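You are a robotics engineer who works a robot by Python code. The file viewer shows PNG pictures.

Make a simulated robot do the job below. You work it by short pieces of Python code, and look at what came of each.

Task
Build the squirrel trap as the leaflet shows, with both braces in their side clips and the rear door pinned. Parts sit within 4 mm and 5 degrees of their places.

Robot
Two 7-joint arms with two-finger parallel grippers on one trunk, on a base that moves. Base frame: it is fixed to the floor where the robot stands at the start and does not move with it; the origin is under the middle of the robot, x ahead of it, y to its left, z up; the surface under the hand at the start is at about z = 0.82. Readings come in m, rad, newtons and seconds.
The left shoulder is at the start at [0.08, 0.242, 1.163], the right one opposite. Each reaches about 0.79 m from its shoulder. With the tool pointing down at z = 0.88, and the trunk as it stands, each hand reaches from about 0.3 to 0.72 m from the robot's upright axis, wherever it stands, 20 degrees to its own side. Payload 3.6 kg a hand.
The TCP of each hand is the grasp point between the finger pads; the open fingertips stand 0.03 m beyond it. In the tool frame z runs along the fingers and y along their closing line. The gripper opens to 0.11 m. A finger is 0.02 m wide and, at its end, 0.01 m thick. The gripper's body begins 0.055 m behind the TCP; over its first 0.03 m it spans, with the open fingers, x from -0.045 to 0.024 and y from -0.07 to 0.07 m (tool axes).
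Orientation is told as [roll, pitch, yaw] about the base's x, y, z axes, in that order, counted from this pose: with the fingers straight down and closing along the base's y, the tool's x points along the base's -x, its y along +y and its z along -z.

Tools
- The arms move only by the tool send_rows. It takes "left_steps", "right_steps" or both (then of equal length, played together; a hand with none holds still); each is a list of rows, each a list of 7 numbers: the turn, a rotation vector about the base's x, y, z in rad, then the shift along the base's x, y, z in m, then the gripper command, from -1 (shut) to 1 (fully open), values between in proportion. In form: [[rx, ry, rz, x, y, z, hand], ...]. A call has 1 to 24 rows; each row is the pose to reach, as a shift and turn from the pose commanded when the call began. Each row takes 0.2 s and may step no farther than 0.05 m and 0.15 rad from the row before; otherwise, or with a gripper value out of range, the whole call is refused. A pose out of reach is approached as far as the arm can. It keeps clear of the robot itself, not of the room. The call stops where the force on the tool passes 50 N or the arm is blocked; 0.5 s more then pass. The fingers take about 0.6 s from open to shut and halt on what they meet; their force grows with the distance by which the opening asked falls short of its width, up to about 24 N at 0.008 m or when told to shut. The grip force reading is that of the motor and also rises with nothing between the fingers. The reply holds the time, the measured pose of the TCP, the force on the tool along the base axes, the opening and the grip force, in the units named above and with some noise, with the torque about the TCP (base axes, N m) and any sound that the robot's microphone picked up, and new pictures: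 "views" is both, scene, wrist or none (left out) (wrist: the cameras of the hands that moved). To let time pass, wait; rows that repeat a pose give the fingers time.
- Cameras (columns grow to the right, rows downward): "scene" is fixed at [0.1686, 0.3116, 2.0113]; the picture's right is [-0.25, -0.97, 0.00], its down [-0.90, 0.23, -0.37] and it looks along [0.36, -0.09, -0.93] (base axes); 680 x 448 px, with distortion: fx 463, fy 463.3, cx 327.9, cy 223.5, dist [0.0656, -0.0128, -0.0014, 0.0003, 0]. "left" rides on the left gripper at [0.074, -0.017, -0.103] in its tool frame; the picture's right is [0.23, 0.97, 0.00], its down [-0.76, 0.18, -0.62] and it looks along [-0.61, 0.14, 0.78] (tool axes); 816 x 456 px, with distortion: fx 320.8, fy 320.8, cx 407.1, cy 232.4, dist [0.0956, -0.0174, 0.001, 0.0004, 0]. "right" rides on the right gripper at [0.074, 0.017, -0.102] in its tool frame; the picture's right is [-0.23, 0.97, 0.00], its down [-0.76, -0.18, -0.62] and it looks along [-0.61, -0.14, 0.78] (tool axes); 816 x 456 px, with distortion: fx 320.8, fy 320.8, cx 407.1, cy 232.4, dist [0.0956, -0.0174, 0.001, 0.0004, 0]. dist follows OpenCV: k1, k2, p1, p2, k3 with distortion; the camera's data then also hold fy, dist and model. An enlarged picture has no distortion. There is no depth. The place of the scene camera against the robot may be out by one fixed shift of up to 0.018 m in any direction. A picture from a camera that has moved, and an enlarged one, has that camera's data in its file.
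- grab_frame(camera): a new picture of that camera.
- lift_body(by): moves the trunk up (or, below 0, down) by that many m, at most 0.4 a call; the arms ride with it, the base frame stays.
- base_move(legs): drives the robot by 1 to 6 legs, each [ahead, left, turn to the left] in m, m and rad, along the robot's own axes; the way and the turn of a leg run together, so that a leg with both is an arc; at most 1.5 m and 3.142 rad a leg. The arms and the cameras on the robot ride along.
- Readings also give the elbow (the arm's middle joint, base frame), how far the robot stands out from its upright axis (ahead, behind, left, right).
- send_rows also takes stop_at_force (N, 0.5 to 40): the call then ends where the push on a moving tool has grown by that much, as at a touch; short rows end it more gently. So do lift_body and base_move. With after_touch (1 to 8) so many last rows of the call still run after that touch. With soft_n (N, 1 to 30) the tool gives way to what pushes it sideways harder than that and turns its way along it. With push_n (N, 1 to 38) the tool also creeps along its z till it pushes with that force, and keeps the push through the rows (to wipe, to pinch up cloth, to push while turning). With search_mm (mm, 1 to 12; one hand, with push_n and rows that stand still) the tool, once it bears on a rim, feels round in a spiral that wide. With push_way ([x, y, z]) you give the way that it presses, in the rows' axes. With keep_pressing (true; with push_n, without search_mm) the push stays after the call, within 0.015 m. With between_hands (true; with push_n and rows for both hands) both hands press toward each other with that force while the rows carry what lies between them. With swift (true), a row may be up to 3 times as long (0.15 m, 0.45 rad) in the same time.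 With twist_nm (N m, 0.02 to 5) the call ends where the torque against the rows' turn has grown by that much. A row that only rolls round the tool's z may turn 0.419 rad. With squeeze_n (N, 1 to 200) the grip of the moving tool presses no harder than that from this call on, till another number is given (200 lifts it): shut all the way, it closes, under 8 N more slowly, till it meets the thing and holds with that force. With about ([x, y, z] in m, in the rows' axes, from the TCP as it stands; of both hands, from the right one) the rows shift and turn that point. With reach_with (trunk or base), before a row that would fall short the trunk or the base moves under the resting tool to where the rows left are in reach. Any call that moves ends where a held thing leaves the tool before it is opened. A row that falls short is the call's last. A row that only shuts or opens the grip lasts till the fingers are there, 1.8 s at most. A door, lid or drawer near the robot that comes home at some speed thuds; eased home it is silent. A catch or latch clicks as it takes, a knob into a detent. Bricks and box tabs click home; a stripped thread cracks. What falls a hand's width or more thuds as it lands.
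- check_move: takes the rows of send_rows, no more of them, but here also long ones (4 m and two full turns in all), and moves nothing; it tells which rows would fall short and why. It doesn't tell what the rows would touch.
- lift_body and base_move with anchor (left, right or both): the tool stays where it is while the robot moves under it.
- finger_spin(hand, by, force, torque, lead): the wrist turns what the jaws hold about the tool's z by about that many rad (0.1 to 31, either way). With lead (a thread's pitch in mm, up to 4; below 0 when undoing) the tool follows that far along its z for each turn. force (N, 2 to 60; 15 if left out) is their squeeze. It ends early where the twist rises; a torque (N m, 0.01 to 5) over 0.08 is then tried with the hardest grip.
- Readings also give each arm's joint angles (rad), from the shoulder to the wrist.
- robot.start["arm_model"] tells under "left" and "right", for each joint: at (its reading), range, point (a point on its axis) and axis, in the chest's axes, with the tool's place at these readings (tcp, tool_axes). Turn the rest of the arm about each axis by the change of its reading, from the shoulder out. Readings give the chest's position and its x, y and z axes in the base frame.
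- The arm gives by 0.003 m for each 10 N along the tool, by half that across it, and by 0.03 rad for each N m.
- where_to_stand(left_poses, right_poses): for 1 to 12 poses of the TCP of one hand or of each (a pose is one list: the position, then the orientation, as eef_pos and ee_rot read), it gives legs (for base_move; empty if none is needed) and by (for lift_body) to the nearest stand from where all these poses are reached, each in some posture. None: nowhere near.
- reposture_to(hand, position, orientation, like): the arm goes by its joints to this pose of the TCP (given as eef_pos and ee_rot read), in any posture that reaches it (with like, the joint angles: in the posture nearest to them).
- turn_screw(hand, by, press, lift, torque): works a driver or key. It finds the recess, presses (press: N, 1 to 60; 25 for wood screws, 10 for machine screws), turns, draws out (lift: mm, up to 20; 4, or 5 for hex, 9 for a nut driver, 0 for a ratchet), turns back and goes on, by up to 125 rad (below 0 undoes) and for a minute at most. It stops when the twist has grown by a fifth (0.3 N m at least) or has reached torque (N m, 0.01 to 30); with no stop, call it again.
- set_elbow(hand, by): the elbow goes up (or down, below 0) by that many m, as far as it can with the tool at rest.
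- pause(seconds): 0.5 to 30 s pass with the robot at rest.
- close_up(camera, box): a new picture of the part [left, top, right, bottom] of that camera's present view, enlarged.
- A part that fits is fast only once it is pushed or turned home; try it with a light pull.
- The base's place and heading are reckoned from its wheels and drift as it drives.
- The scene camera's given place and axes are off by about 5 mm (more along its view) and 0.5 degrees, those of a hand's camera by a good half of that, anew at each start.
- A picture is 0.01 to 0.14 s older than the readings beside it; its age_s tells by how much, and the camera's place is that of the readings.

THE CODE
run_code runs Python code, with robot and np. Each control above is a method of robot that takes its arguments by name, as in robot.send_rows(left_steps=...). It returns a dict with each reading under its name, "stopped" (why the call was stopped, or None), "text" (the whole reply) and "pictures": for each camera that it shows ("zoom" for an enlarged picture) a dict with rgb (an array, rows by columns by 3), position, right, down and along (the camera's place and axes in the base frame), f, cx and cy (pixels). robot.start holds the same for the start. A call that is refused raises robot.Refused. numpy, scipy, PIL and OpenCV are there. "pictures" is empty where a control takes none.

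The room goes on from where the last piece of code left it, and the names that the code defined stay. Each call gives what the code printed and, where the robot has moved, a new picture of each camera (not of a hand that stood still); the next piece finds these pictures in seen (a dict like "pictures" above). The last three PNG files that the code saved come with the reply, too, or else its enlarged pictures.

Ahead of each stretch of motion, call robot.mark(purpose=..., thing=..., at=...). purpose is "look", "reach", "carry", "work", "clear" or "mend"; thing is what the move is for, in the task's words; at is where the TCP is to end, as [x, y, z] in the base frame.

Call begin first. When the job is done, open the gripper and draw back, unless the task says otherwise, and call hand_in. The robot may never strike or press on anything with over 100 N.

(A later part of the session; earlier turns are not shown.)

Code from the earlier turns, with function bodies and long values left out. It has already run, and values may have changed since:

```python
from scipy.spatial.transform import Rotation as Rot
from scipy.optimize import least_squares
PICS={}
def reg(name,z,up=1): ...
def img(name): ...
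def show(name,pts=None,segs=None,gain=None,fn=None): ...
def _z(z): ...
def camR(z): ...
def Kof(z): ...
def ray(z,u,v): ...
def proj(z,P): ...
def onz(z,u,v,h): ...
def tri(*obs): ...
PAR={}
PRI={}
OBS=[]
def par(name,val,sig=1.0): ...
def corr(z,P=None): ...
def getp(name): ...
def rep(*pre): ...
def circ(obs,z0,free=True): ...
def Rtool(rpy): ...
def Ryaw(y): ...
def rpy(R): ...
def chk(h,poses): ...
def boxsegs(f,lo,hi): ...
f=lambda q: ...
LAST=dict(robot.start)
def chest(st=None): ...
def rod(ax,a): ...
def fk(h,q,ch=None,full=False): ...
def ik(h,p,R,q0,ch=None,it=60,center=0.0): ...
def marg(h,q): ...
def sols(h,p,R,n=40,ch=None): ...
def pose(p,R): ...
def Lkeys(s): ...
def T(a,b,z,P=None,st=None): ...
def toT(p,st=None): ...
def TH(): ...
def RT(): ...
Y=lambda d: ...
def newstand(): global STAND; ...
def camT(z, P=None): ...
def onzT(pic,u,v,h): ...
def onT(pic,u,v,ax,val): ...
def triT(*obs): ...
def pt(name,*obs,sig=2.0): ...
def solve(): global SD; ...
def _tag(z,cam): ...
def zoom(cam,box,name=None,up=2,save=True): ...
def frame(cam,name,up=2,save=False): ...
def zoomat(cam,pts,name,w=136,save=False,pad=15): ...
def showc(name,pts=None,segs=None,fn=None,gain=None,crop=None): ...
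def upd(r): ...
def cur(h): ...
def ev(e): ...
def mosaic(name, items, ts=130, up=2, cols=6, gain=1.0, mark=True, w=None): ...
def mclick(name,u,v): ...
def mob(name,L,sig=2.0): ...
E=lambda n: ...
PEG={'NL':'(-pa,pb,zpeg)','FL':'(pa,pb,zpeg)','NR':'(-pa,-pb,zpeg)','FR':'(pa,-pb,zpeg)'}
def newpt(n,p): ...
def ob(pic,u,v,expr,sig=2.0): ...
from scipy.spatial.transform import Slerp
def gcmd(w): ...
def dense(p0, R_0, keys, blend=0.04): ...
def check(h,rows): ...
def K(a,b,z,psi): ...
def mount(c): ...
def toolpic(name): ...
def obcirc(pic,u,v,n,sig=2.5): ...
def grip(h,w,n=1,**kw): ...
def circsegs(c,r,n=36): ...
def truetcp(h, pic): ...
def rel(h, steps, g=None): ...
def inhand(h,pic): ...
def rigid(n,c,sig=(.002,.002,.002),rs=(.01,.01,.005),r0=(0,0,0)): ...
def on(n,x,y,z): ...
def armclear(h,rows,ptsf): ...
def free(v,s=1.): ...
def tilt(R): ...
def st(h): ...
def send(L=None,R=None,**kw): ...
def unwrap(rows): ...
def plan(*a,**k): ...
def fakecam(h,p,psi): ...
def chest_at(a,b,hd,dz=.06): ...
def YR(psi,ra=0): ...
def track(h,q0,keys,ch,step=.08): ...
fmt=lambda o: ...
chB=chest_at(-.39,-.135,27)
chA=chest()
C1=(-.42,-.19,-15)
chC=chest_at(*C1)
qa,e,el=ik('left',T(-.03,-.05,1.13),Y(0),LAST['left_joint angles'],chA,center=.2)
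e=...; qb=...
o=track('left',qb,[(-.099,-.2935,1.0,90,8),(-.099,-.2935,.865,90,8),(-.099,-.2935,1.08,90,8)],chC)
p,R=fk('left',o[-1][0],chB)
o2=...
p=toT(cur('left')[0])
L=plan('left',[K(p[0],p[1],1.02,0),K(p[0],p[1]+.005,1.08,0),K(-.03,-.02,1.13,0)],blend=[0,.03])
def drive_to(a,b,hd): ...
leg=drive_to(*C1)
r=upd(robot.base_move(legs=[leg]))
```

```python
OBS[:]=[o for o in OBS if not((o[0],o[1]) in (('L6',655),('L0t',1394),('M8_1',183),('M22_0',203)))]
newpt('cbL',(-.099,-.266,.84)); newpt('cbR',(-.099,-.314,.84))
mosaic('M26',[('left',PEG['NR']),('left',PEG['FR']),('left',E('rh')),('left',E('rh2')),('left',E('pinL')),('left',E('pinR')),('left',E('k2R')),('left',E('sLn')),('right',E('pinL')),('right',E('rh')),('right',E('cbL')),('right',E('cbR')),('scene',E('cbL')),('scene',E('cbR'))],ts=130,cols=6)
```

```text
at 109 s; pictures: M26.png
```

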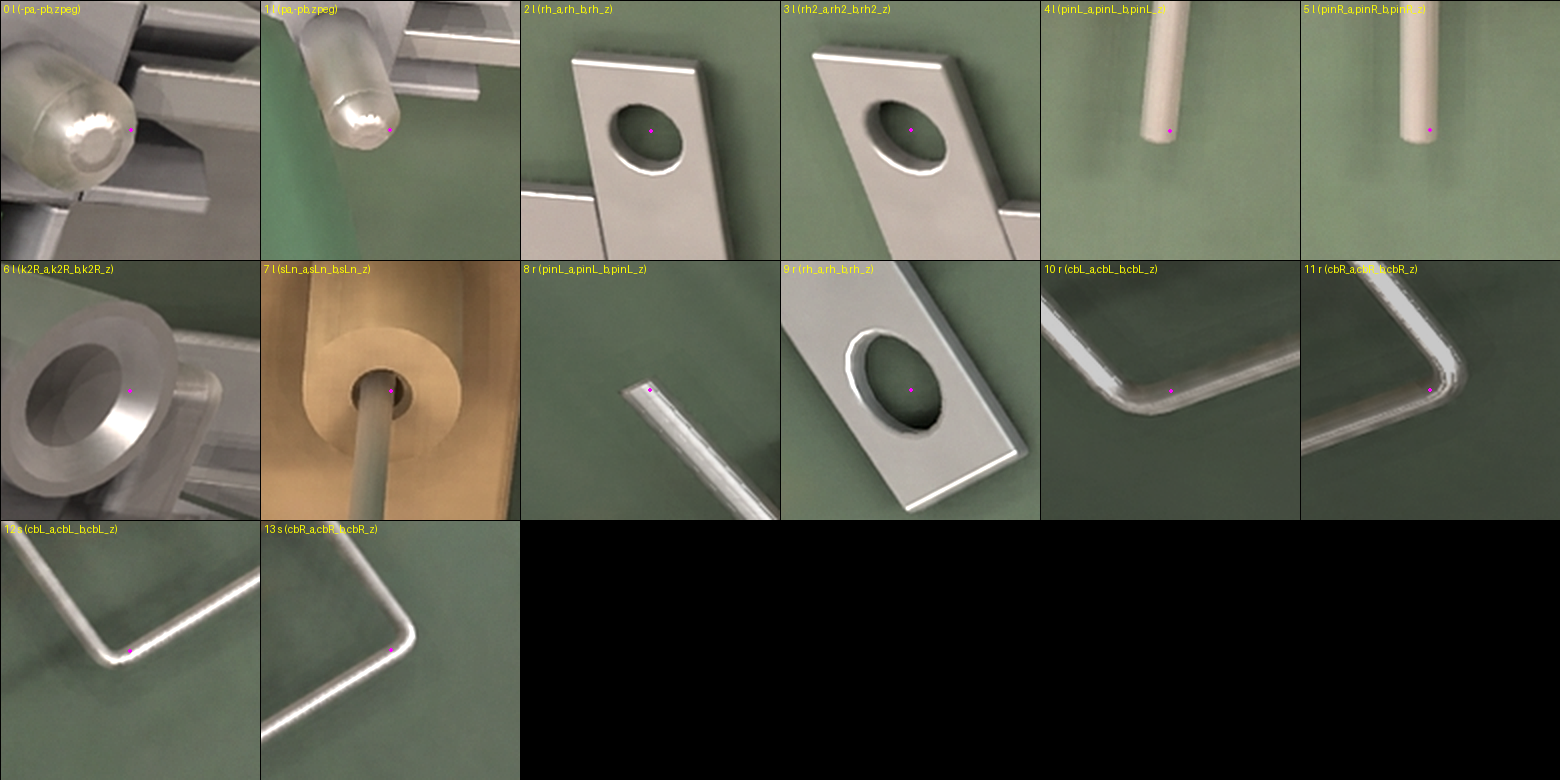

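```python
par('cba',-.0995); par('cbz',.84)
mob('M26',[(95,148),(369,130),(646,139),(906,138),(1158,137),(1418,137),(89,398),(382,394),(637,387),(893,381)],3)
mob('M26',[(1220,379,f'(cba,{free(-.27)},cbz)'),(1350,424,f'(cba,{free(-.31)},cbz)'),(200,612,f'(cba,{free(-.28)},cbz)'),(320,692,f'(cba,{free(-.30)},cbz)')],3)
solve(); rep('cx2','cy2','th2','cba','cbz','pinL','pinR','k2R')
tl=8; zt=np.array([0,np.sin(np.radians(tl)),-np.cos(np.radians(tl))])
rodc=np.array([PAR['cba'],(PAR['pinL_b']+PAR['pinR_b'])/2,.84]); PG=rodc-zt*.0245; print(PG)
pre=PG-zt*.14
qb,e,el=ik('left',T(*pre),YR(90,tl),[1.78,0.08,-1.77,1.87,-2.03,1.79,-0.1],center=.2); print(qb,e)
robot.mark(purpose='reach',thing='pin',at=list(T(*PG)))
try:
    r=upd(robot.reposture_to(hand='left',position=list(T(*pre)),orientation=list(rpy(YR(90,tl))),like=[float(x) for x in qb])); st('left'); print(r['time_s'],r['stopped'],toT(r['left_elbow']))
except robot.Refused as ex: print('refused',ex)
```

```text
rms (sigma units) 0.52
  big ('M22_3', 222, 218, '(h5_a+(-DL)+h5_rb*(dc)-h5_rz*(-0.0015),h5_b+(-0.0015)+h5_rz*(-DL)-h5_ra*(dc),h5_z+(dc)+h5_ra*(-0.0015)-h5_rb*(-DL))') [-1.3 -9.2]
pinR_a=59.8±0.2; pinR_b=-319.8±0.2; pinR_z=840.4±0.5; pinL_a=59.9±0.2; pinL_b=-259.9±0.2; pinL_z=840.3±0.5; k2R_a=-82.4±0.3; k2R_b=-89.9±0.4; k2R_z=898.3±0.5; cx2=442.6±0.7; cy2=184.4±0.6; th2=283.7±1.5; cba=-99.6±0.4; cbz=842.5±1.5
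[-0.0996 -0.2933  0.8643]
[ 1.7837  0.0555 -1.758   1.8283 -2.0275  1.8079 -0.1159] 2.830524433501838e-16
left T [-0.0985 -0.3136  1.0022] ra,rb,psi [ 8.02 -0.02 89.85] F [-0.  -0.7  0.4] M [-0.03  0.01  0.01] open 0.0255 gf 0.0 q [ 1.79  0.05 -1.77  1.83 -2.01  1.78 -0.11]
114.8 None [ 0.0009 -0.0752  1.2503]
at 115 s; pictures: scene, left
```

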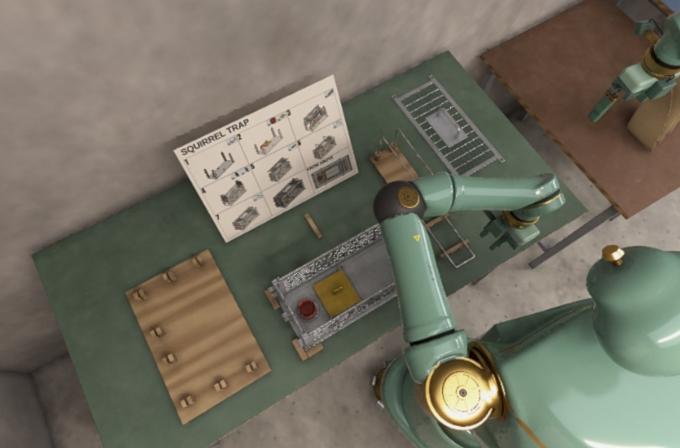

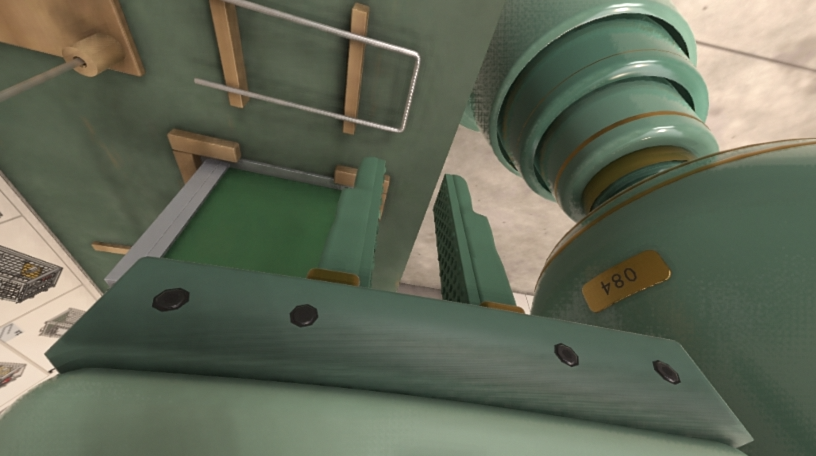

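```python
mosaic('M27',[('left',E('pinL')),('left','(cba,-.275,.8404)'),('left','(cba,-.305,.8404)'),('left','(-.06,pinL_b,.8404)'),('left','(-.06,pinR_b,.8404)'),('left',E('sLn'))],ts=130,cols=6)
```

```text
at 115 s; pictures: M27.png
```

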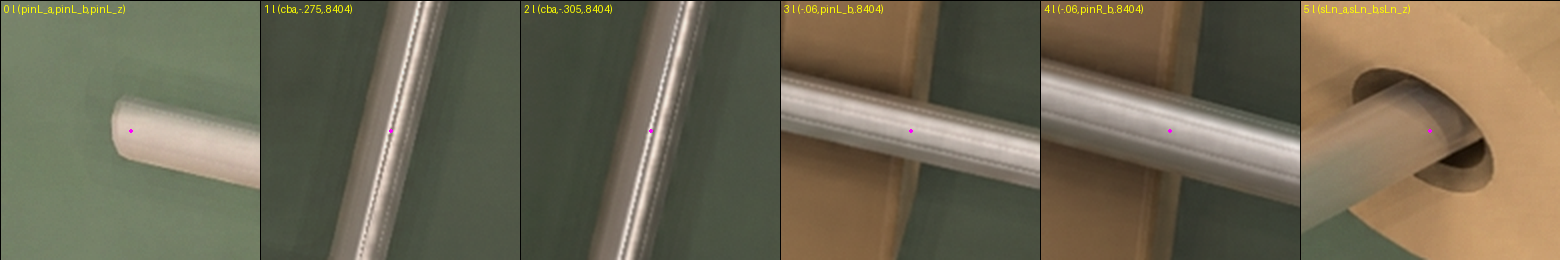

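```python
PRI['cbz']=(.8404,.0003)
mob('M27',[(122,127),(384,130,f'(cba,{free(-.275)},cbz)'),(645,130,f'(cba,{free(-.305)},cbz)'),(910,128,f'({free(-.06)},pinL_b,cbz)'),(1170,130,f'({free(-.06)},pinR_b,cbz)'),(1423,130)],3); solve()
rodc=np.array([PAR['cba'],(PAR['pinL_b']+PAR['pinR_b'])/2,PAR['cbz']]); PG=rodc-zt*.0245
L=plan('left',[(T(*PG),YR(90,tl))],v=.035)
assert check('left',L); r=send(L); print(PG,toT(r['left_elbow']))
mosaic('M28',[('left','(cba,-.312,cbz)'),('left','(-.08,pinL_b,cbz)'),('left','(-.08,pinR_b,cbz)'),('left','(.02,pinL_b,cbz)'),('left','(0,pinR_b,cbz)'),('left',E('pinL'))],ts=190,cols=3)
```

```text
rms (sigma units) 0.52
  big ('M22_3', 222, 218, '(h5_a+(-DL)+h5_rb*(dc)-h5_rz*(-0.0015),h5_b+(-0.0015)+h5_rz*(-DL)-h5_ra*(dc),h5_z+(dc)+h5_ra*(-0.0015)-h5_rb*(-DL))') [-1.3 -9.1]
6 rows: every row is in reach
left T [-0.1015 -0.2918  0.8657] ra,rb,psi [ 7.91  0.1  89.9 ] F [-0.4  0.3  0.3] M [-0.   -0.01  0.01] open 0.0255 gf 0.1 q [ 1.54  0.06 -1.98  1.76 -2.2   1.57 -0.  ]
[-0.0998 -0.2933  0.8647] [-0.0047 -0.0671  1.1641]
at 116 s; pictures: scene, left, M28.png
```

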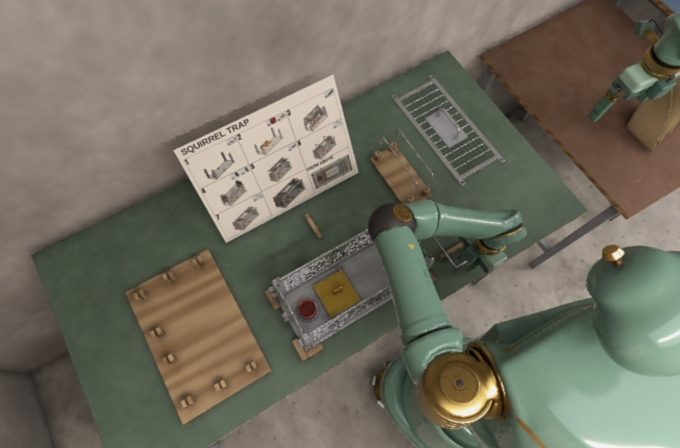

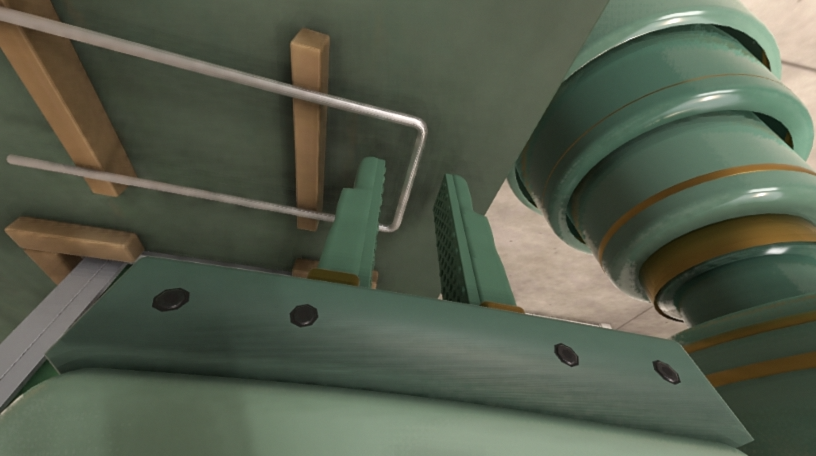

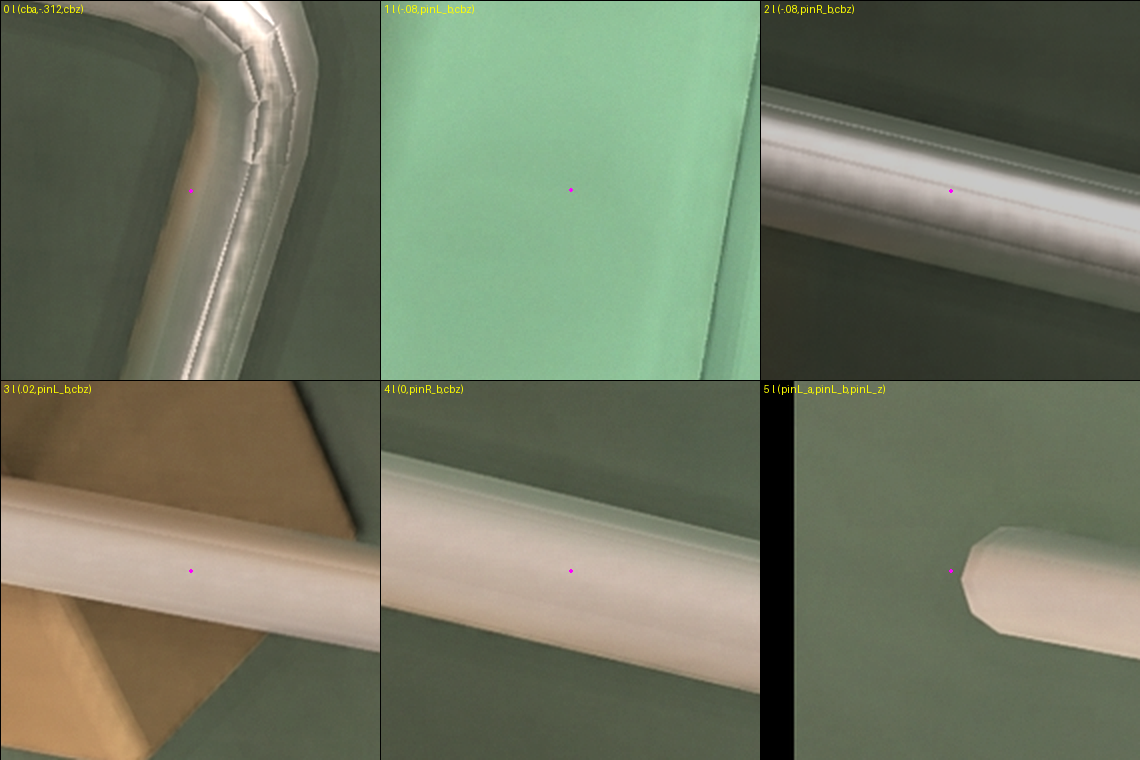

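```python
mob('M28',[(236,190,f'(cba,{free(-.312)},cbz)'),(950,198,f'({free(-.08)},pinR_b,cbz)'),(190,563,f'({free(.02)},pinL_b,cbz)'),(570,573,f'({free(0)},pinR_b,cbz)'),(1008,580)],4); solve()
p,R=truetcp('left','M28_0'); rodc=np.array([PAR['cba'],(PAR['pinL_b']+PAR['pinR_b'])/2,PAR['cbz']]); print(p,tilt(R),'rod in tool',R.T@(rodc-p))
d=rodc-zt*.0245-p; print(d)
robot.mark(purpose='reach',thing='pin',at=list(T(*PG)))
r=send(rel('left',[d],g=gcmd(.02))+rel('left',[d],g=gcmd(.012))+rel('left',[d],g=-1)*3)
```

```text
rms (sigma units) 0.51
  big ('M22_3', 222, 218, '(h5_a+(-DL)+h5_rb*(dc)-h5_rz*(-0.0015),h5_b+(-0.0015)+h5_rz*(-DL)-h5_ra*(dc),h5_z+(dc)+h5_ra*(-0.0015)-h5_rb*(-DL))') [-1.3 -9.1]
[-0.1018 -0.2915  0.8646] [ 8.08  0.12 89.95] rod in tool [ 0.0018 -0.002   0.0243]
[ 0.0019 -0.0018 -0.    ]
left T [-0.0988 -0.2946  0.8662] ra,rb,psi [ 7.91  0.1  89.93] F [ 1.   0.1 -0.4] M [ 0.01 -0.05  0.01] open 0.0028 gf 23.7 q [ 1.54  0.05 -1.98  1.75 -2.2   1.57 -0.01]
at 118 s; pictures: scene, left
```

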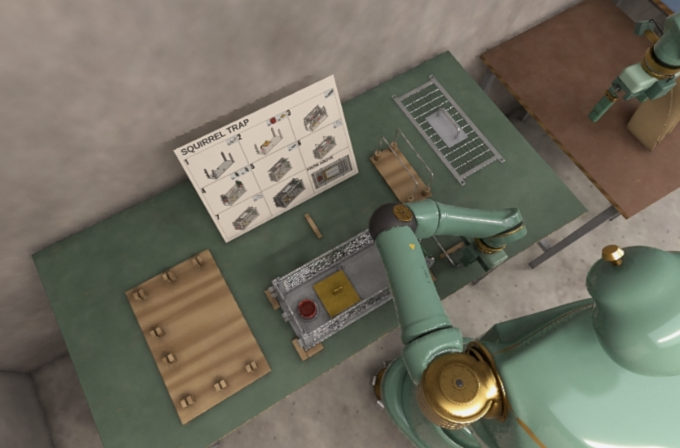

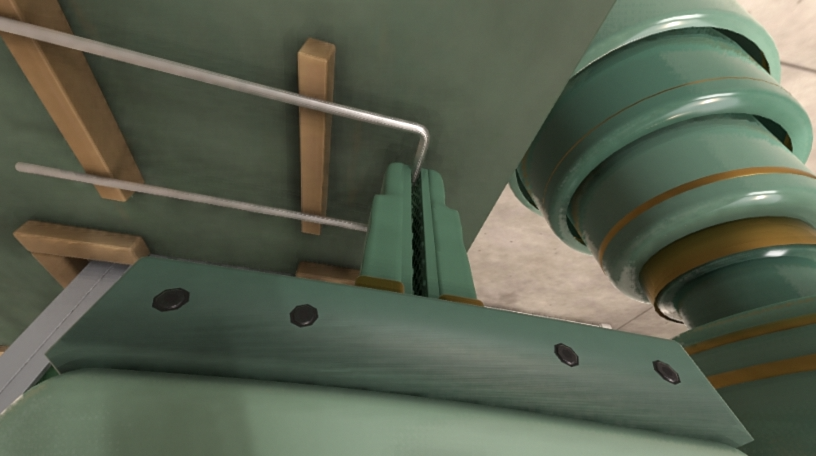

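```python
frame('left','Lg0',2)
p=toT(cur('left')[0])
L=plan('left',[(T(p[0],p[1],.93),YR(90,8)),(T(-.08,-.28,1.09),YR(90,0))],v=.035,blend=.03)
assert check('left',L)
robot.mark(purpose='carry',thing='pin',at=list(T(-.08,-.28,1.09)))
r=send(L)
```

```text
8 rows: every row is in reach
left T [-0.0822 -0.2823  1.0884] ra,rb,psi [ 0.29  0.12 90.15] F [ 0.2 -0.2  0.7] M [-0.02 -0.01 -0.02] open 0.0028 gf 24.0 q [ 1.94  0.26 -1.63  1.99 -1.9   1.79 -0.15]
at 120 s; pictures: scene, left
```

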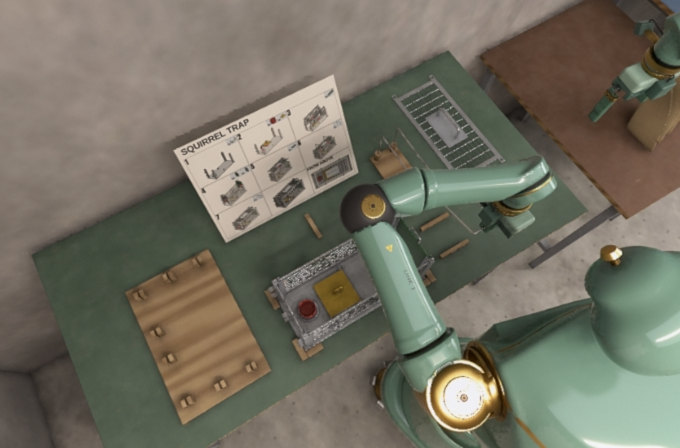

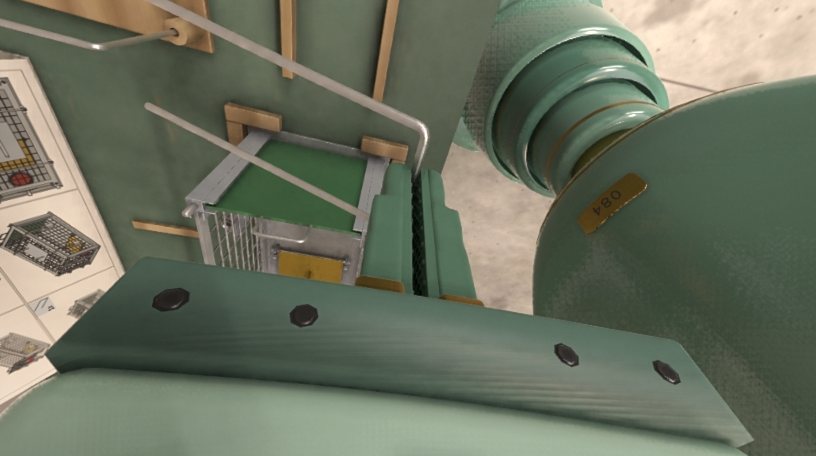

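```python
def pinsegs(x):
    # x: crossbar middle (tool x,y,z), sag, tilt of the crossbar about y, about z
    M=Rot.from_euler('z',x[5]).as_matrix()@Rot.from_euler('y',x[4]).as_matrix()@Rot.from_euler('x',-x[3]).as_matrix()
    f=lambda u,l:np.array(x[:3])+M@np.array([u,-l,0]); return f,M
def fitpin(pic,tip,legA,legB,bar,x0=(0,0,.0245,.3,-.14,0)):
    z=camT(toolpic(pic))
    def dl(uv,a,b):
        o,d=ray(z,*uv); n=np.cross(d,b-a); return (a-o)@n/np.linalg.norm(n)
    def res(x):
        f,M=pinsegs(x); r=[dl(uv,f(-.03,0),f(-.03,.16)) for uv in legA]+[dl(uv,f(.03,0),f(.03,.16)) for uv in legB]+[dl(uv,f(-.03,0),f(.03,0)) for uv in bar]
        for uv,u in tip:
            o,d=ray(z,*uv); r+=list(np.cross(f(u,.1598)-o,d))
        return np.r_[np.array(r)/1e-4,x[1]/2e-4,x[5]/.005,(x[2]-x0[2])/.002]
    s=least_squares(res,x0); print('pin in tool: xyz',s.x[:3],'sag,tilt,skew deg',np.degrees(s.x[3:]).round(2),'res',np.abs(s.fun).max().round(1)); return s.x
zoom('left',[100,0,460,240],'Lp1')
```

```text
at 120 s; pictures: Lp1.png
```

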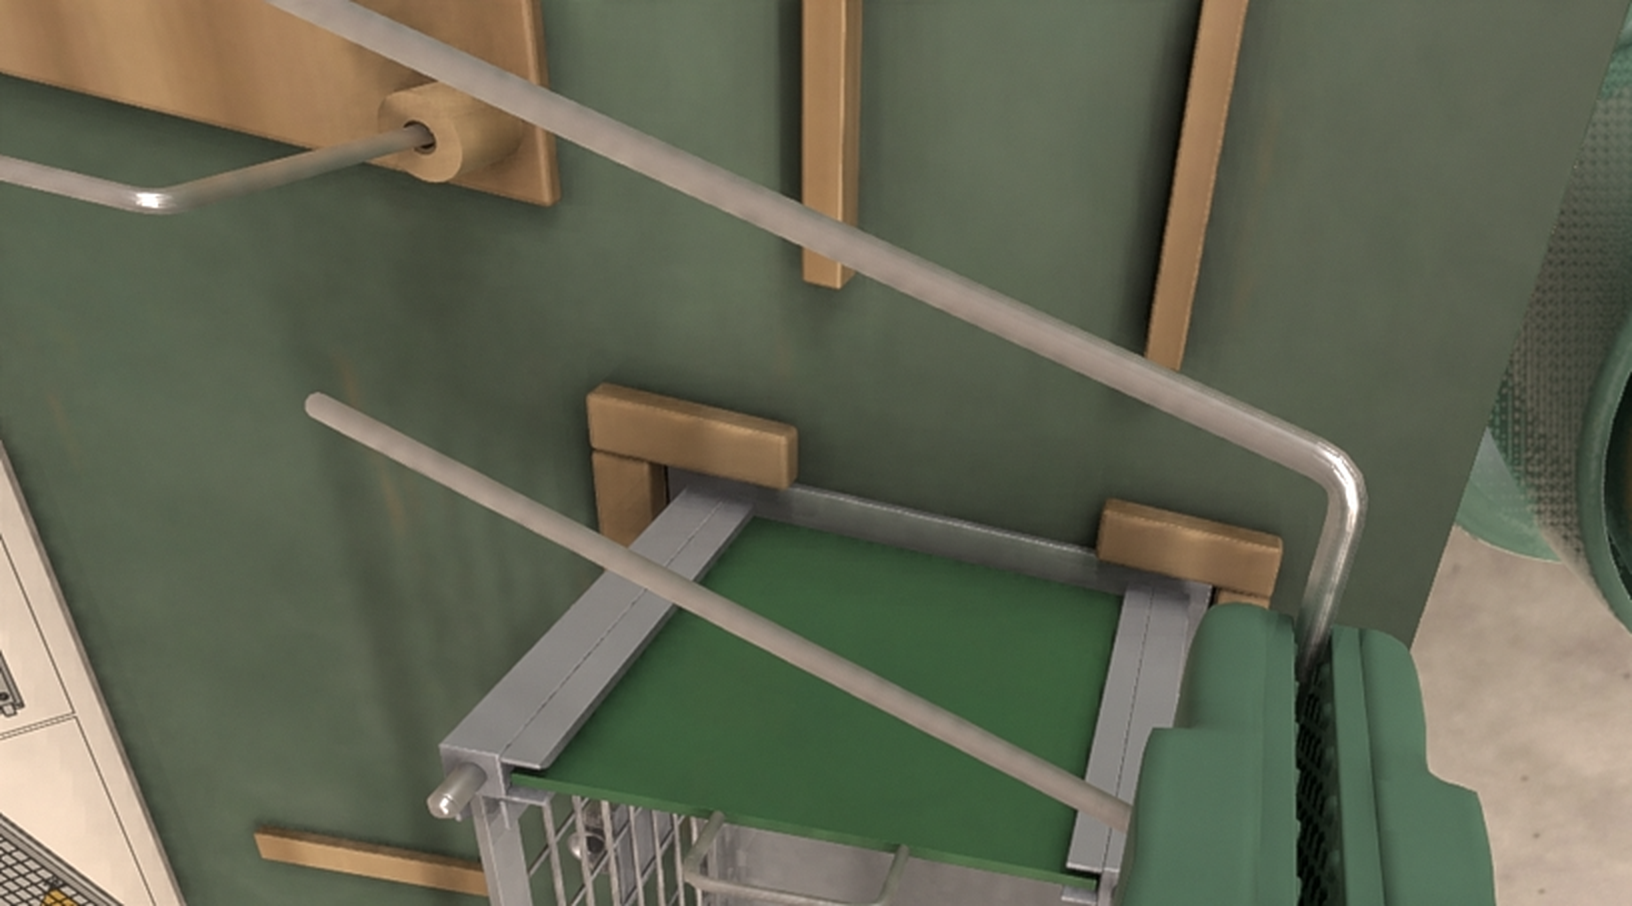

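```python
xp=fitpin('Lp1',[((317,406),-.03)],[(1100,803),(700,602)],[(1200,404),(500,89),(800,225)],[(1332,580)],x0=(0,0,.0245,.3,.14,0))
def pinhand(x,cb,yaw=0,pitch=0,roll=0):
    # hand pose (trap axes) that puts the crossbar's middle at cb, legs along +a, crossbar upright
    f,M=pinsegs(x); W=Rot.from_euler('zyx',[yaw,pitch,roll]).as_matrix()@np.array([[0,0,1.],[-1,0,0],[0,-1,0]]).T
    R=W@M.T; return np.array(cb)-R@np.array(x[:3]),R
p,R=pinhand(xp,(-.24,.185,.897)); print(p,R)
chB=chest_at(-.39,-.135,27)
for cb in [(-.05,.28,1.06),(-.245,.185,.897),(-.078,.185,.897)]:
    p,R=pinhand(xp,cb); q,e,el=ik('left',T(*p),RT()@R,[1.0,0.7,-1.2,1.2,-1.3,1.9,-2.5],chB,center=.25); print(cb,q.round(2),round(e,4),round(marg('left',q),2),toT(el).round(2))
```

```text
pin in tool: xyz [-0.0007  0.0001  0.026 ] sag,tilt,skew deg [22.75  8.21 -0.15] res 1.5
[-0.2499  0.2087  0.9014] [[ 0.0528 -0.9224  0.3827]
 [-0.1327 -0.3863 -0.9128]
 [ 0.9897 -0.0026 -0.1428]]
(-0.05, 0.28, 1.06) [ 0.97  0.95 -0.88  1.37 -1.03  1.63 -2.05] 0.0 0.96 [-0.41  0.4   1.11]
(-0.245, 0.185, 0.897) [ 0.03  1.21 -0.64  1.79 -0.87  1.33 -2.5 ] 0.0 0.51 [-0.56  0.37  1.09]
(-0.078, 0.185, 0.897) [ 0.61  0.81 -0.89  1.41 -1.06  1.39 -2.23] 0.0 0.77 [-0.43  0.35  1.03]
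at 120 s; pictures: none, as the robot has not moved
```

```python
B=(-.39,-.135,27)
x,y,h=LAST['robot x, y, heading']; bC=toT([x,y,0]); hC=np.degrees(h-TH()); print(bC,hC)
def B2C(p,R):
    Rz=Rot.from_euler('z',np.radians(hC-B[2])).as_matrix(); return bC+Rz@(np.array(p)-[B[0],B[1],0]),Rz@R
pw,Rw=pinhand(xp,(-.07,.28,1.08)); pc,Rc=B2C(pw,Rw); print(pc)
p0,R_0=cur('left'); Rm=Slerp([0,1],Rot.from_matrix([R_0,RT()@Rc]))(.5).as_matrix()
pm=(toT(p0)+pc)/2; pm[2]=1.135
L=plan('left',[(T(*pm),Rm),(T(*pc),RT()@Rc)],v=.035,w=.12,blend=.08)
f,M=pinsegs(xp); PINPTS=np.array([f(u,l) for u in(-.03,.03) for l in (0,.08,.16)])
for r_ in L[::2]+[L[-1]]:
    X=np.array([toT(v) for v in p0+np.array(r_[3:6])+PINPTS@(Rot.from_rotvec(r_[:3]).as_matrix()@R_0).T]); print(X[X[:,2].argmin()].round(3),X[:,0].max().round(3))
if check('left',L):
    robot.mark(purpose='carry',thing='pin',at=list(T(*pc)))
    r=send(L); print(toT(r['left_elbow']))
```

```text
[-0.4205 -0.1977  0.    ] -15.735868895148876
[ 0.1049 -0.086   1.0844]
[ 0.07  -0.259  0.998] 0.07
[ 0.097 -0.256  1.006] 0.097
[ 0.121 -0.254  1.019] 0.121
[ 0.145 -0.251  1.03 ] 0.145
[ 0.168 -0.245  1.038] 0.168
[ 0.19  -0.235  1.042] 0.19
[ 0.211 -0.221  1.049] 0.211
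[ 0.096 -0.11   1.05 ] 0.214
14 rows: every row is in reach
left T [ 0.108  -0.0833  1.0859] ra,rb,psi [-77.45  27.09  70.73] F [-0.2 -0.4 -0.6] M [ 0.01  0.04 -0.01] open 0.0028 gf 23.9 q [ 1.11  1.08 -1.08  1.46 -0.84  1.56 -2.06]
[-0.0824  0.2332  1.1396]
at 123 s; pictures: scene, left
```

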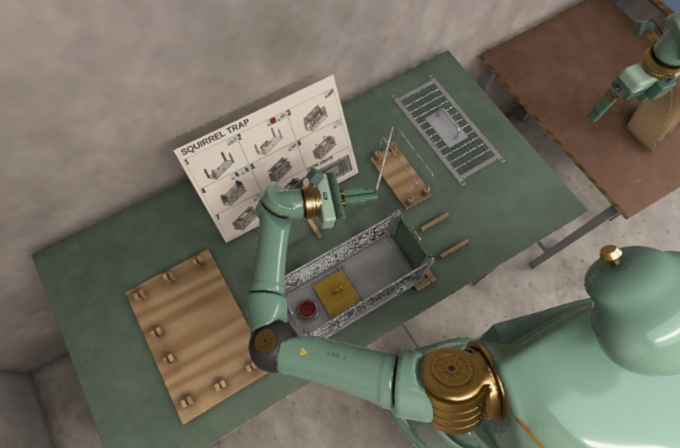

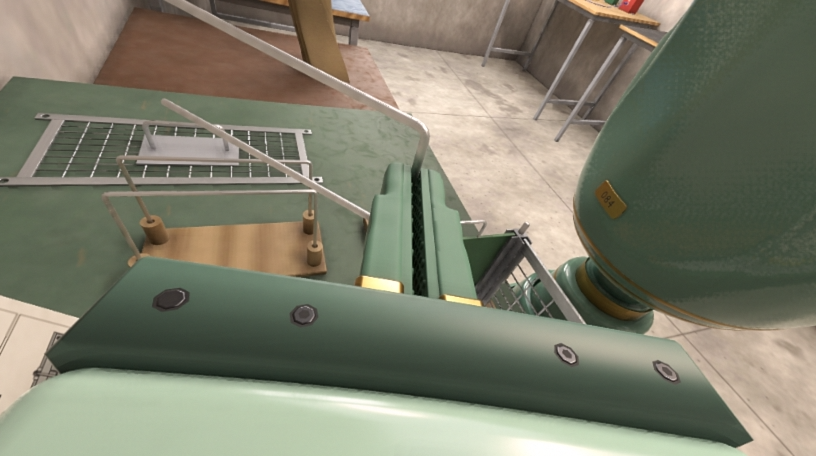

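```python
leg=drive_to(*B); print(leg)
robot.mark(purpose='reach',thing='roof',at=list(T(.2665,-.498,.875)))
r=upd(robot.base_move(legs=[leg])); newstand(); x,y,h=r['robot x, y, heading']; print(r['stopped'],toT([x,y,0]),np.degrees(h-TH())); st('left'); st('right')
```

```text
[0.03746903845276953, 0.06074510594975208, 0.7438816209209792]
None [-0.3892 -0.1329  0.    ] 26.83489528307129
left T [-0.0726  0.3077  1.0856] ra,rb,psi [-75.78 -31.46 112.6 ] F [ 0.7 -0.5 -0.7] M [ 0.02  0.04 -0.01] open 0.0028 gf 23.5 q [ 1.11  1.08 -1.08  1.46 -0.84  1.55 -2.05]
right T [ 0.2149 -0.1931  1.1717] ra,rb,psi [   0.15    0.18 -144.88] F [-0.1  0.4 -0.1] M [ 0.02  0.03 -0.01] open 0.1097 gf 0.0 q [ 2.23  0.87 -1.93  1.5  -1.92  2.04 -0.25]
at 125 s; pictures: scene, right, left
```

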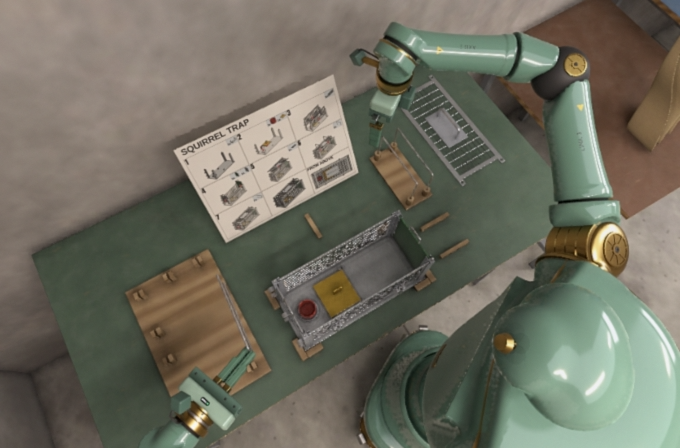

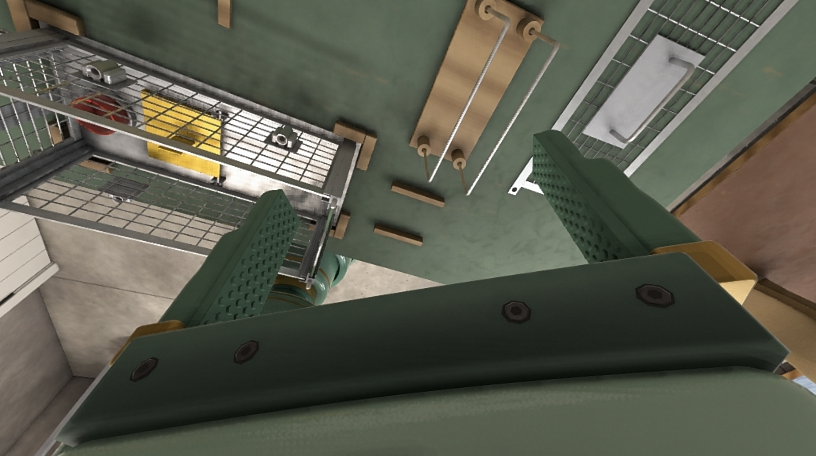

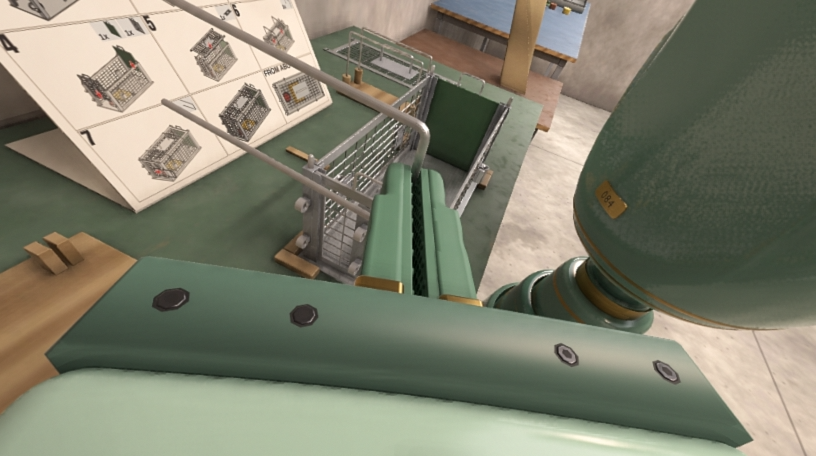

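```python
OBS[:]=[o for o in OBS if not(o[0]=='M22_3' and o[1]==222)]
mosaic('M29',[('right',PEG['FR']),('right',PEG['NR']),('right',E('k1R')),('right',E('k1L')),('right',E('rh')),('right',E('rhn')),('right',E('rhf')),('right',E('sLn')),('right',E('sRn')),('right',E('sLf')),('right',E('sRf')),('right',E('bLn')),('left',PEG['FL']),('left',PEG['NR']),('left',PEG['FR']),('left','(eai,eb,ez2)'),('left','(eai,eb,ez1)'),('left','(-.004,eb,ez2)')],ts=130,cols=6)
```

```text
at 125 s; pictures: M29.png
```

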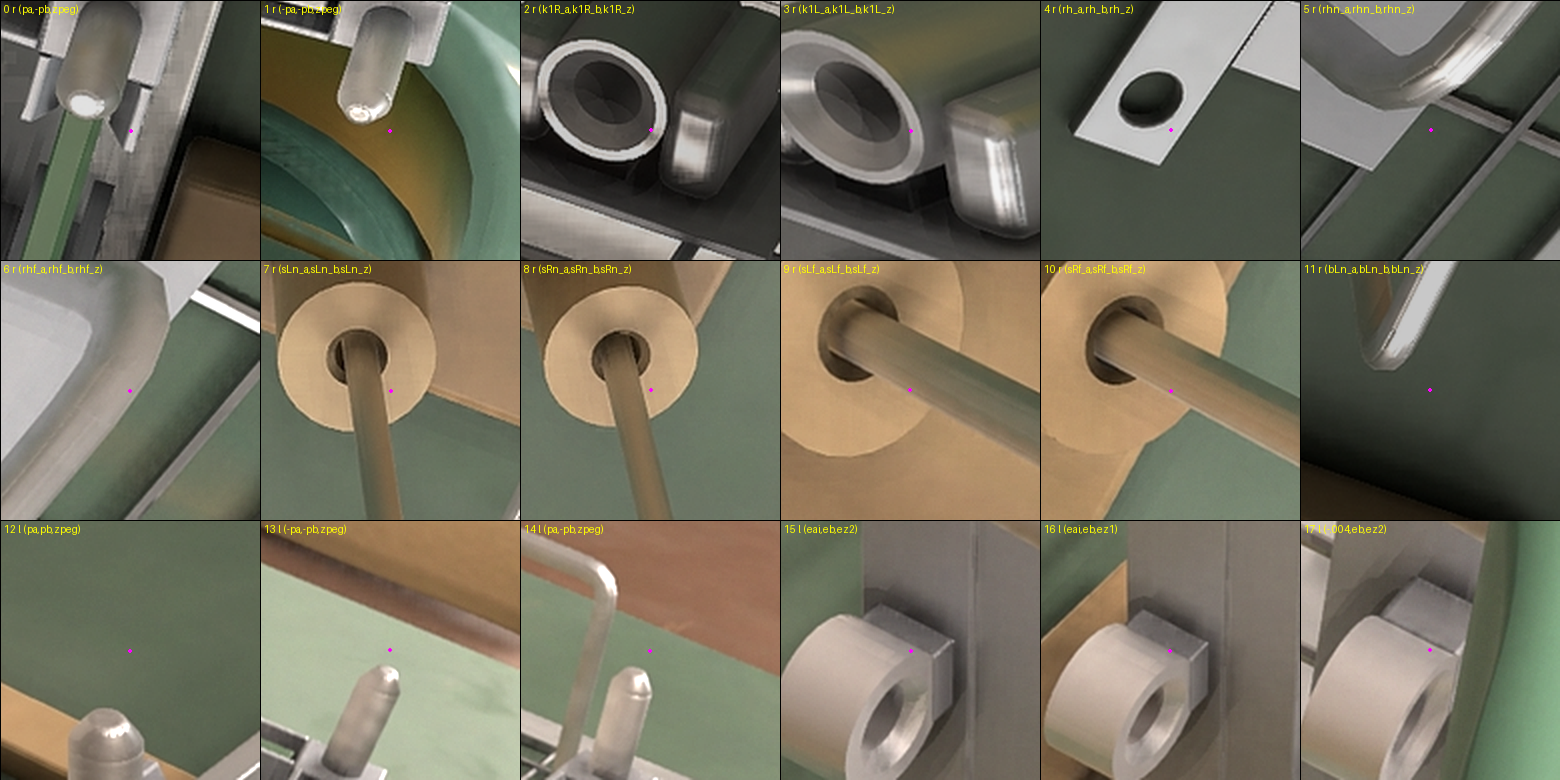

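```python
mob('M29',[(87,103),(359,112),(602,100),(845,107),(1151,99),(357,357),(621,356),(858,334),(1124,340),(103,718),(390,669),(636,671),(890,722),(1153,716)],3)
solve(); rep('cx3','cy3','th3','right','left'); rep(PICS['M29_0']['view'],PICS['M29_12']['view'])
for n in 'k2L k2R k1L k1R rh rh2 rhn rhf'.split(): print(n,getp(n))
u=getp('rh2')-getp('rh'); ry=np.arctan2(u[0],-u[1]); rc=(getp('rh')+getp('rh2'))/2+.17*np.array([np.cos(ry),np.sin(ry),0]); print('roof centre',rc,np.degrees(ry))
psi=180+np.degrees(ry)
L=plan('right',[K(rc[0],rc[1]+.01,1.02,psi+3),K(rc[0],rc[1],.94,psi),K(rc[0],rc[1],.872,psi)],grip=[gcmd(.045),gcmd(.035),gcmd(.035)],blend=[.06,0])
if check('right',L):
    robot.mark(purpose='reach',thing='roof',at=list(T(rc[0],rc[1],.872)))
    r=send(R=L)
```

```text
rms (sigma units) 0.50
left_t0=-1.1±0.1; left_r0=1.1±0.6; left_t1=0.2±0.2; left_r1=-3.6±0.6; left_t2=0.0±0.2; left_r2=-3.6±0.6; right_t0=1.1±0.2; right_r0=2.0±0.8; right_t1=0.9±0.3; right_r1=1.4±0.7; right_t2=1.6±0.3; right_r2=1.5±0.7; cx3=439.9±0.6; cy3=189.9±0.5; th3=290.0±1.2
right45_vt0=-1.0±0.4; right45_vr0=-0.8±1.0; right45_vt1=0.1±0.4; right45_vr1=-1.4±1.0; right45_vt2=0.0±0.4; right45_vr2=-0.3±1.0; left45_vt0=0.0±0.5; left45_vr0=0.6±0.9; left45_vt1=-1.1±0.4; left45_vr1=-1.4±1.0; left45_vt2=0.3±0.4; left45_vr2=1.0±1.1
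k2L [-0.0825  0.0893  0.8985]
k2R [-0.0824 -0.09    0.8983]
k1L [0.0824 0.0883 0.8982]
k1R [ 0.0823 -0.0912  0.8979]
rh [ 0.0958 -0.4312  0.8245]
rh2 [ 0.0979 -0.5713  0.824 ]
rhn [ 0.2238 -0.4985  0.8658]
rhf [ 0.3085 -0.4974  0.864 ]
roof centre [ 0.2669 -0.4987  0.8242] 0.862856113998992
13 rows: every row is in reach
right T [ 0.2685 -0.4974  0.871 ] ra,rb,psi [  -0.28   -0.23 -179.51] F [-0.   0.2 -0.8] M [-0.02  0.03  0.02] open 0.0351 gf 0.0 q [ 1.58  1.23 -2.04  1.05 -1.65  1.25 -0.14]
at 129 s; pictures: scene, right
```

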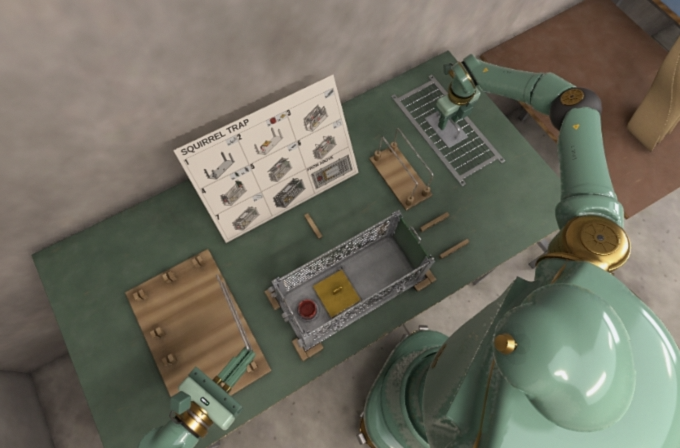

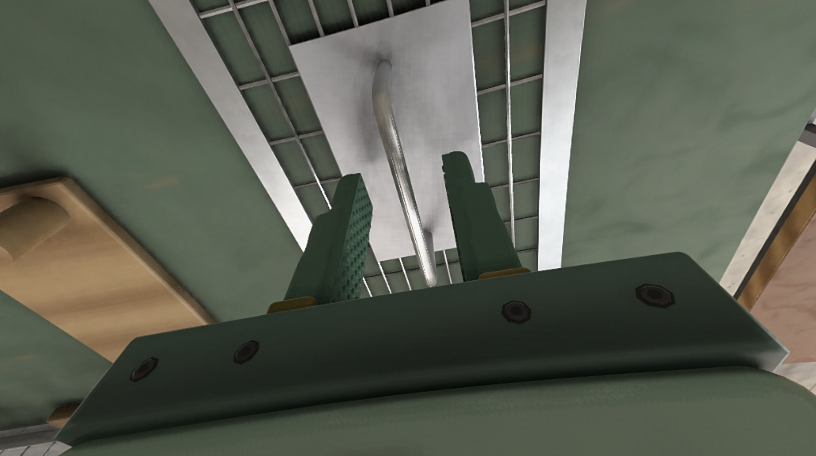

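```python
rigid('rf',(.2669,-.4987,.8245),(.005,.005,.002),(.001,.001,.02),(0,0,.015)); par('ppl',.06); par('ppw',.035); par('ppz',.001,.001)
for (u,v),(sa,sb) in zip([(770,805),(1043,647),(551,67),(289,204)],[(-1,1),(-1,-1),(1,-1),(1,1)]): ob('S6',u,v,on('rf',.17*sa,.07*sb,0))
for (u,v),(sa,sb) in zip([(506,352),(633,282),(809,485),(677,559)],[(1,1),(1,-1),(-1,-1),(-1,1)]): ob('S6',u,v,on('rf',f'{sa}*ppl',f'{sb}*ppw','ppz'))
for i,o in enumerate(OBS):
    for n,sb in (('rh',1),('rh2',-1)):
        if o[3]==E(n) and o[0]!='S6': e=on('rf',-.17,.07*sb,0); OBS[i]=(o[0],o[1],o[2],e,compile(e,'e','eval'),o[5])
OBS[:]=[o for o in OBS if o[3] not in (E('rh'),E('rh2'))]
solve(); rep('rf','ppl','ppw','ppz')
mosaic('M30',[('right',on('rf','ppl','ppw','ppz')),('right',on('rf','-ppl','ppw','ppz')),('right',on('rf',0,'-ppw','ppz')),('right',on('rf',.05,'-ppw','ppz'))],ts=190,cols=4)
```

```text
rms (sigma units) 0.51
rf_a=266.9±0.2; rf_b=-498.7±0.4; rf_z=824.4±0.4; rf_ra=0.2±0.9; rf_rb=0.2±1.0; rf_rz=15.0±1.4; ppl=59.7±0.5; ppw=34.0±0.5; ppz=0.7±0.6
at 129 s; pictures: M30.png
```

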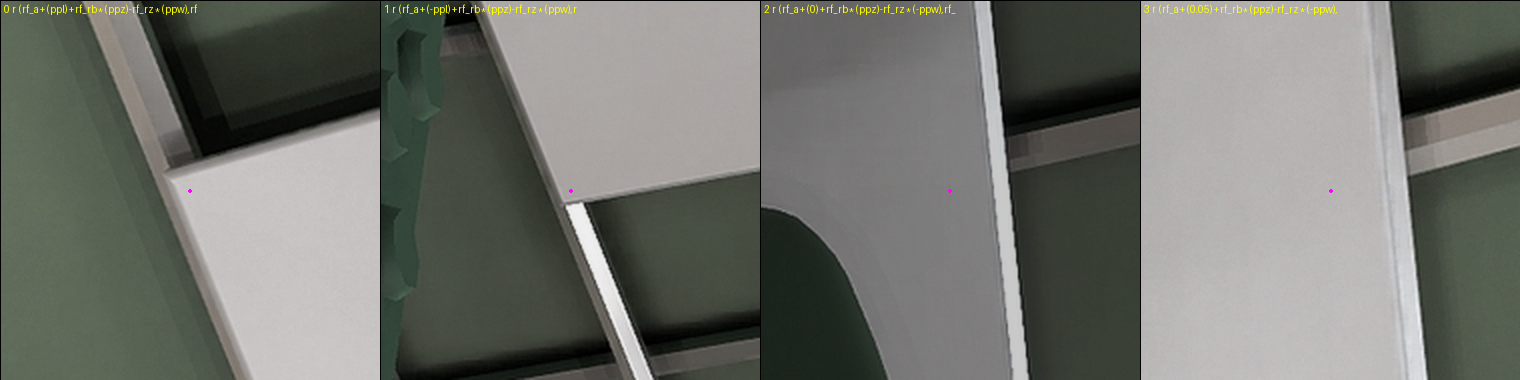

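```python
mob('M30',[(170,176),(566,205),(993,190,on('rf',free(0),'-ppw','ppz')),(1392,190,on('rf',free(.05),'-ppw','ppz'))],4); solve(); rep('rf','ppl','ppw','ppz')
p,R=truetcp('right','M30_0'); print(p,tilt(R))
d=(PAR['rf_a']-p[0],PAR['rf_b']-p[1],0,0,0,np.radians(180+np.degrees(PAR['rf_rz'])-tilt(R)[2]%360)); print(d)
robot.mark(purpose='reach',thing='roof',at=list(T(PAR['rf_a'],PAR['rf_b'],.871)))
r=send(R=rel('right',[d],g=gcmd(.025))+rel('right',[d],g=-1)*3)
assert .002<LAST['right_opening']<.009
p=toT(cur('right')[0]); ps=180.86
L=plan('right',[K(p[0],p[1],.90,ps),K(p[0]-.005,p[1],1.02,ps),K(.19,-.38,1.078,ps-25),K(0,0,1.078,90),K(0,0,1.040,90)],blend=[0,.04,.05,.025],v=.04,w=.11)
if len(L)<=24 and check('right',L):
    robot.mark(purpose='carry',thing='roof',at=list(T(0,0,1.016)))
    r=send(R=L)
else: print(len(L))
```

```text
rms (sigma units) 0.51
rf_a=266.9±0.2; rf_b=-498.8±0.3; rf_z=824.4±0.4; rf_ra=0.2±0.9; rf_rb=0.1±0.9; rf_rz=14.5±1.2; ppl=60.0±0.3; ppw=34.9±0.2; ppz=1.2±0.6
[ 0.2674 -0.4959  0.8719] [  -0.32   -0.11 -179.4 ]
(np.float64(-0.0005974534281746879), np.float64(-0.0028992604779412567), 0, 0, 0, np.float64(0.003984314889391339))
right T [ 0.2665 -0.5014  0.8709] ra,rb,psi [  -0.46   -0.12 -178.87] F [ 0.6  0.5 -1.6] M [-0.    0.03 -0.03] open 0.0059 gf 24.0 q [ 1.58  1.24 -2.04  1.05 -1.65  1.25 -0.16]
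22 rows: every row is in reach
right T [-0.0012 -0.0006  1.0452] ra,rb,psi [-0.06 -0.29 89.91] F [ 0.9  0.3 -4.8] M [0.01 0.03 0.01] open 0.0056 gf 24.0 q [ 1.77  0.41 -1.62  1.91 -2.1   1.85  2.95]
at 136 s; pictures: scene, right
```

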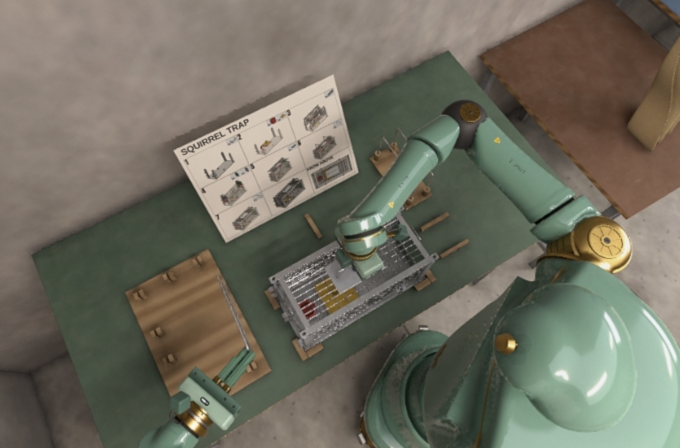

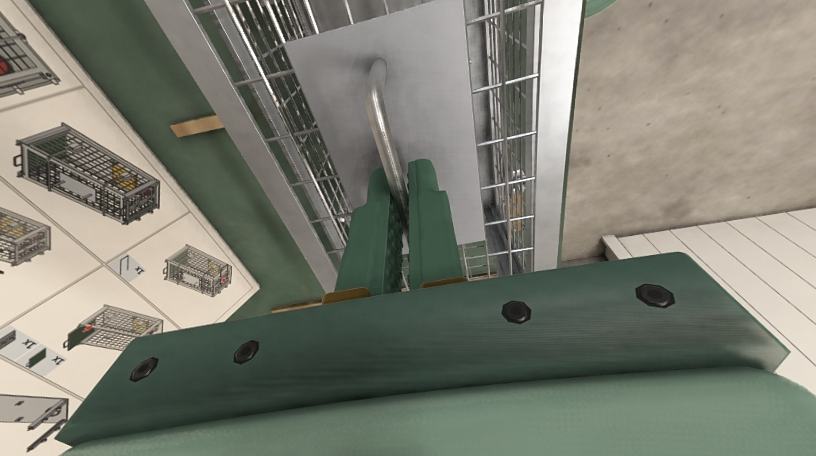

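```python
p=toT(cur('right')[0]); rigid('h6',(p[0],p[1],p[2]-.0475),(.003,.003,.0015),(.015,.03,.01))
H=lambda n,sa,sb:on(n,.07*sa,.17*sb,0)
mosaic('M31',[('scene',H('h6',sa,sb)) for sa,sb in ((-1,1),(1,1),(-1,-1),(1,-1))]+[('left',H('h6',sa,sb)) for sa,sb in ((1,1),(-1,-1),(1,-1))]+[('right',on('h6','ppw','-ppl','ppz')),('right',on('h6','-ppw','ppl','ppz')),('right',on('h6','-ppw',-.05,'ppz'))],ts=150,cols=5)
```

```text
at 136 s; pictures: M31.png
```

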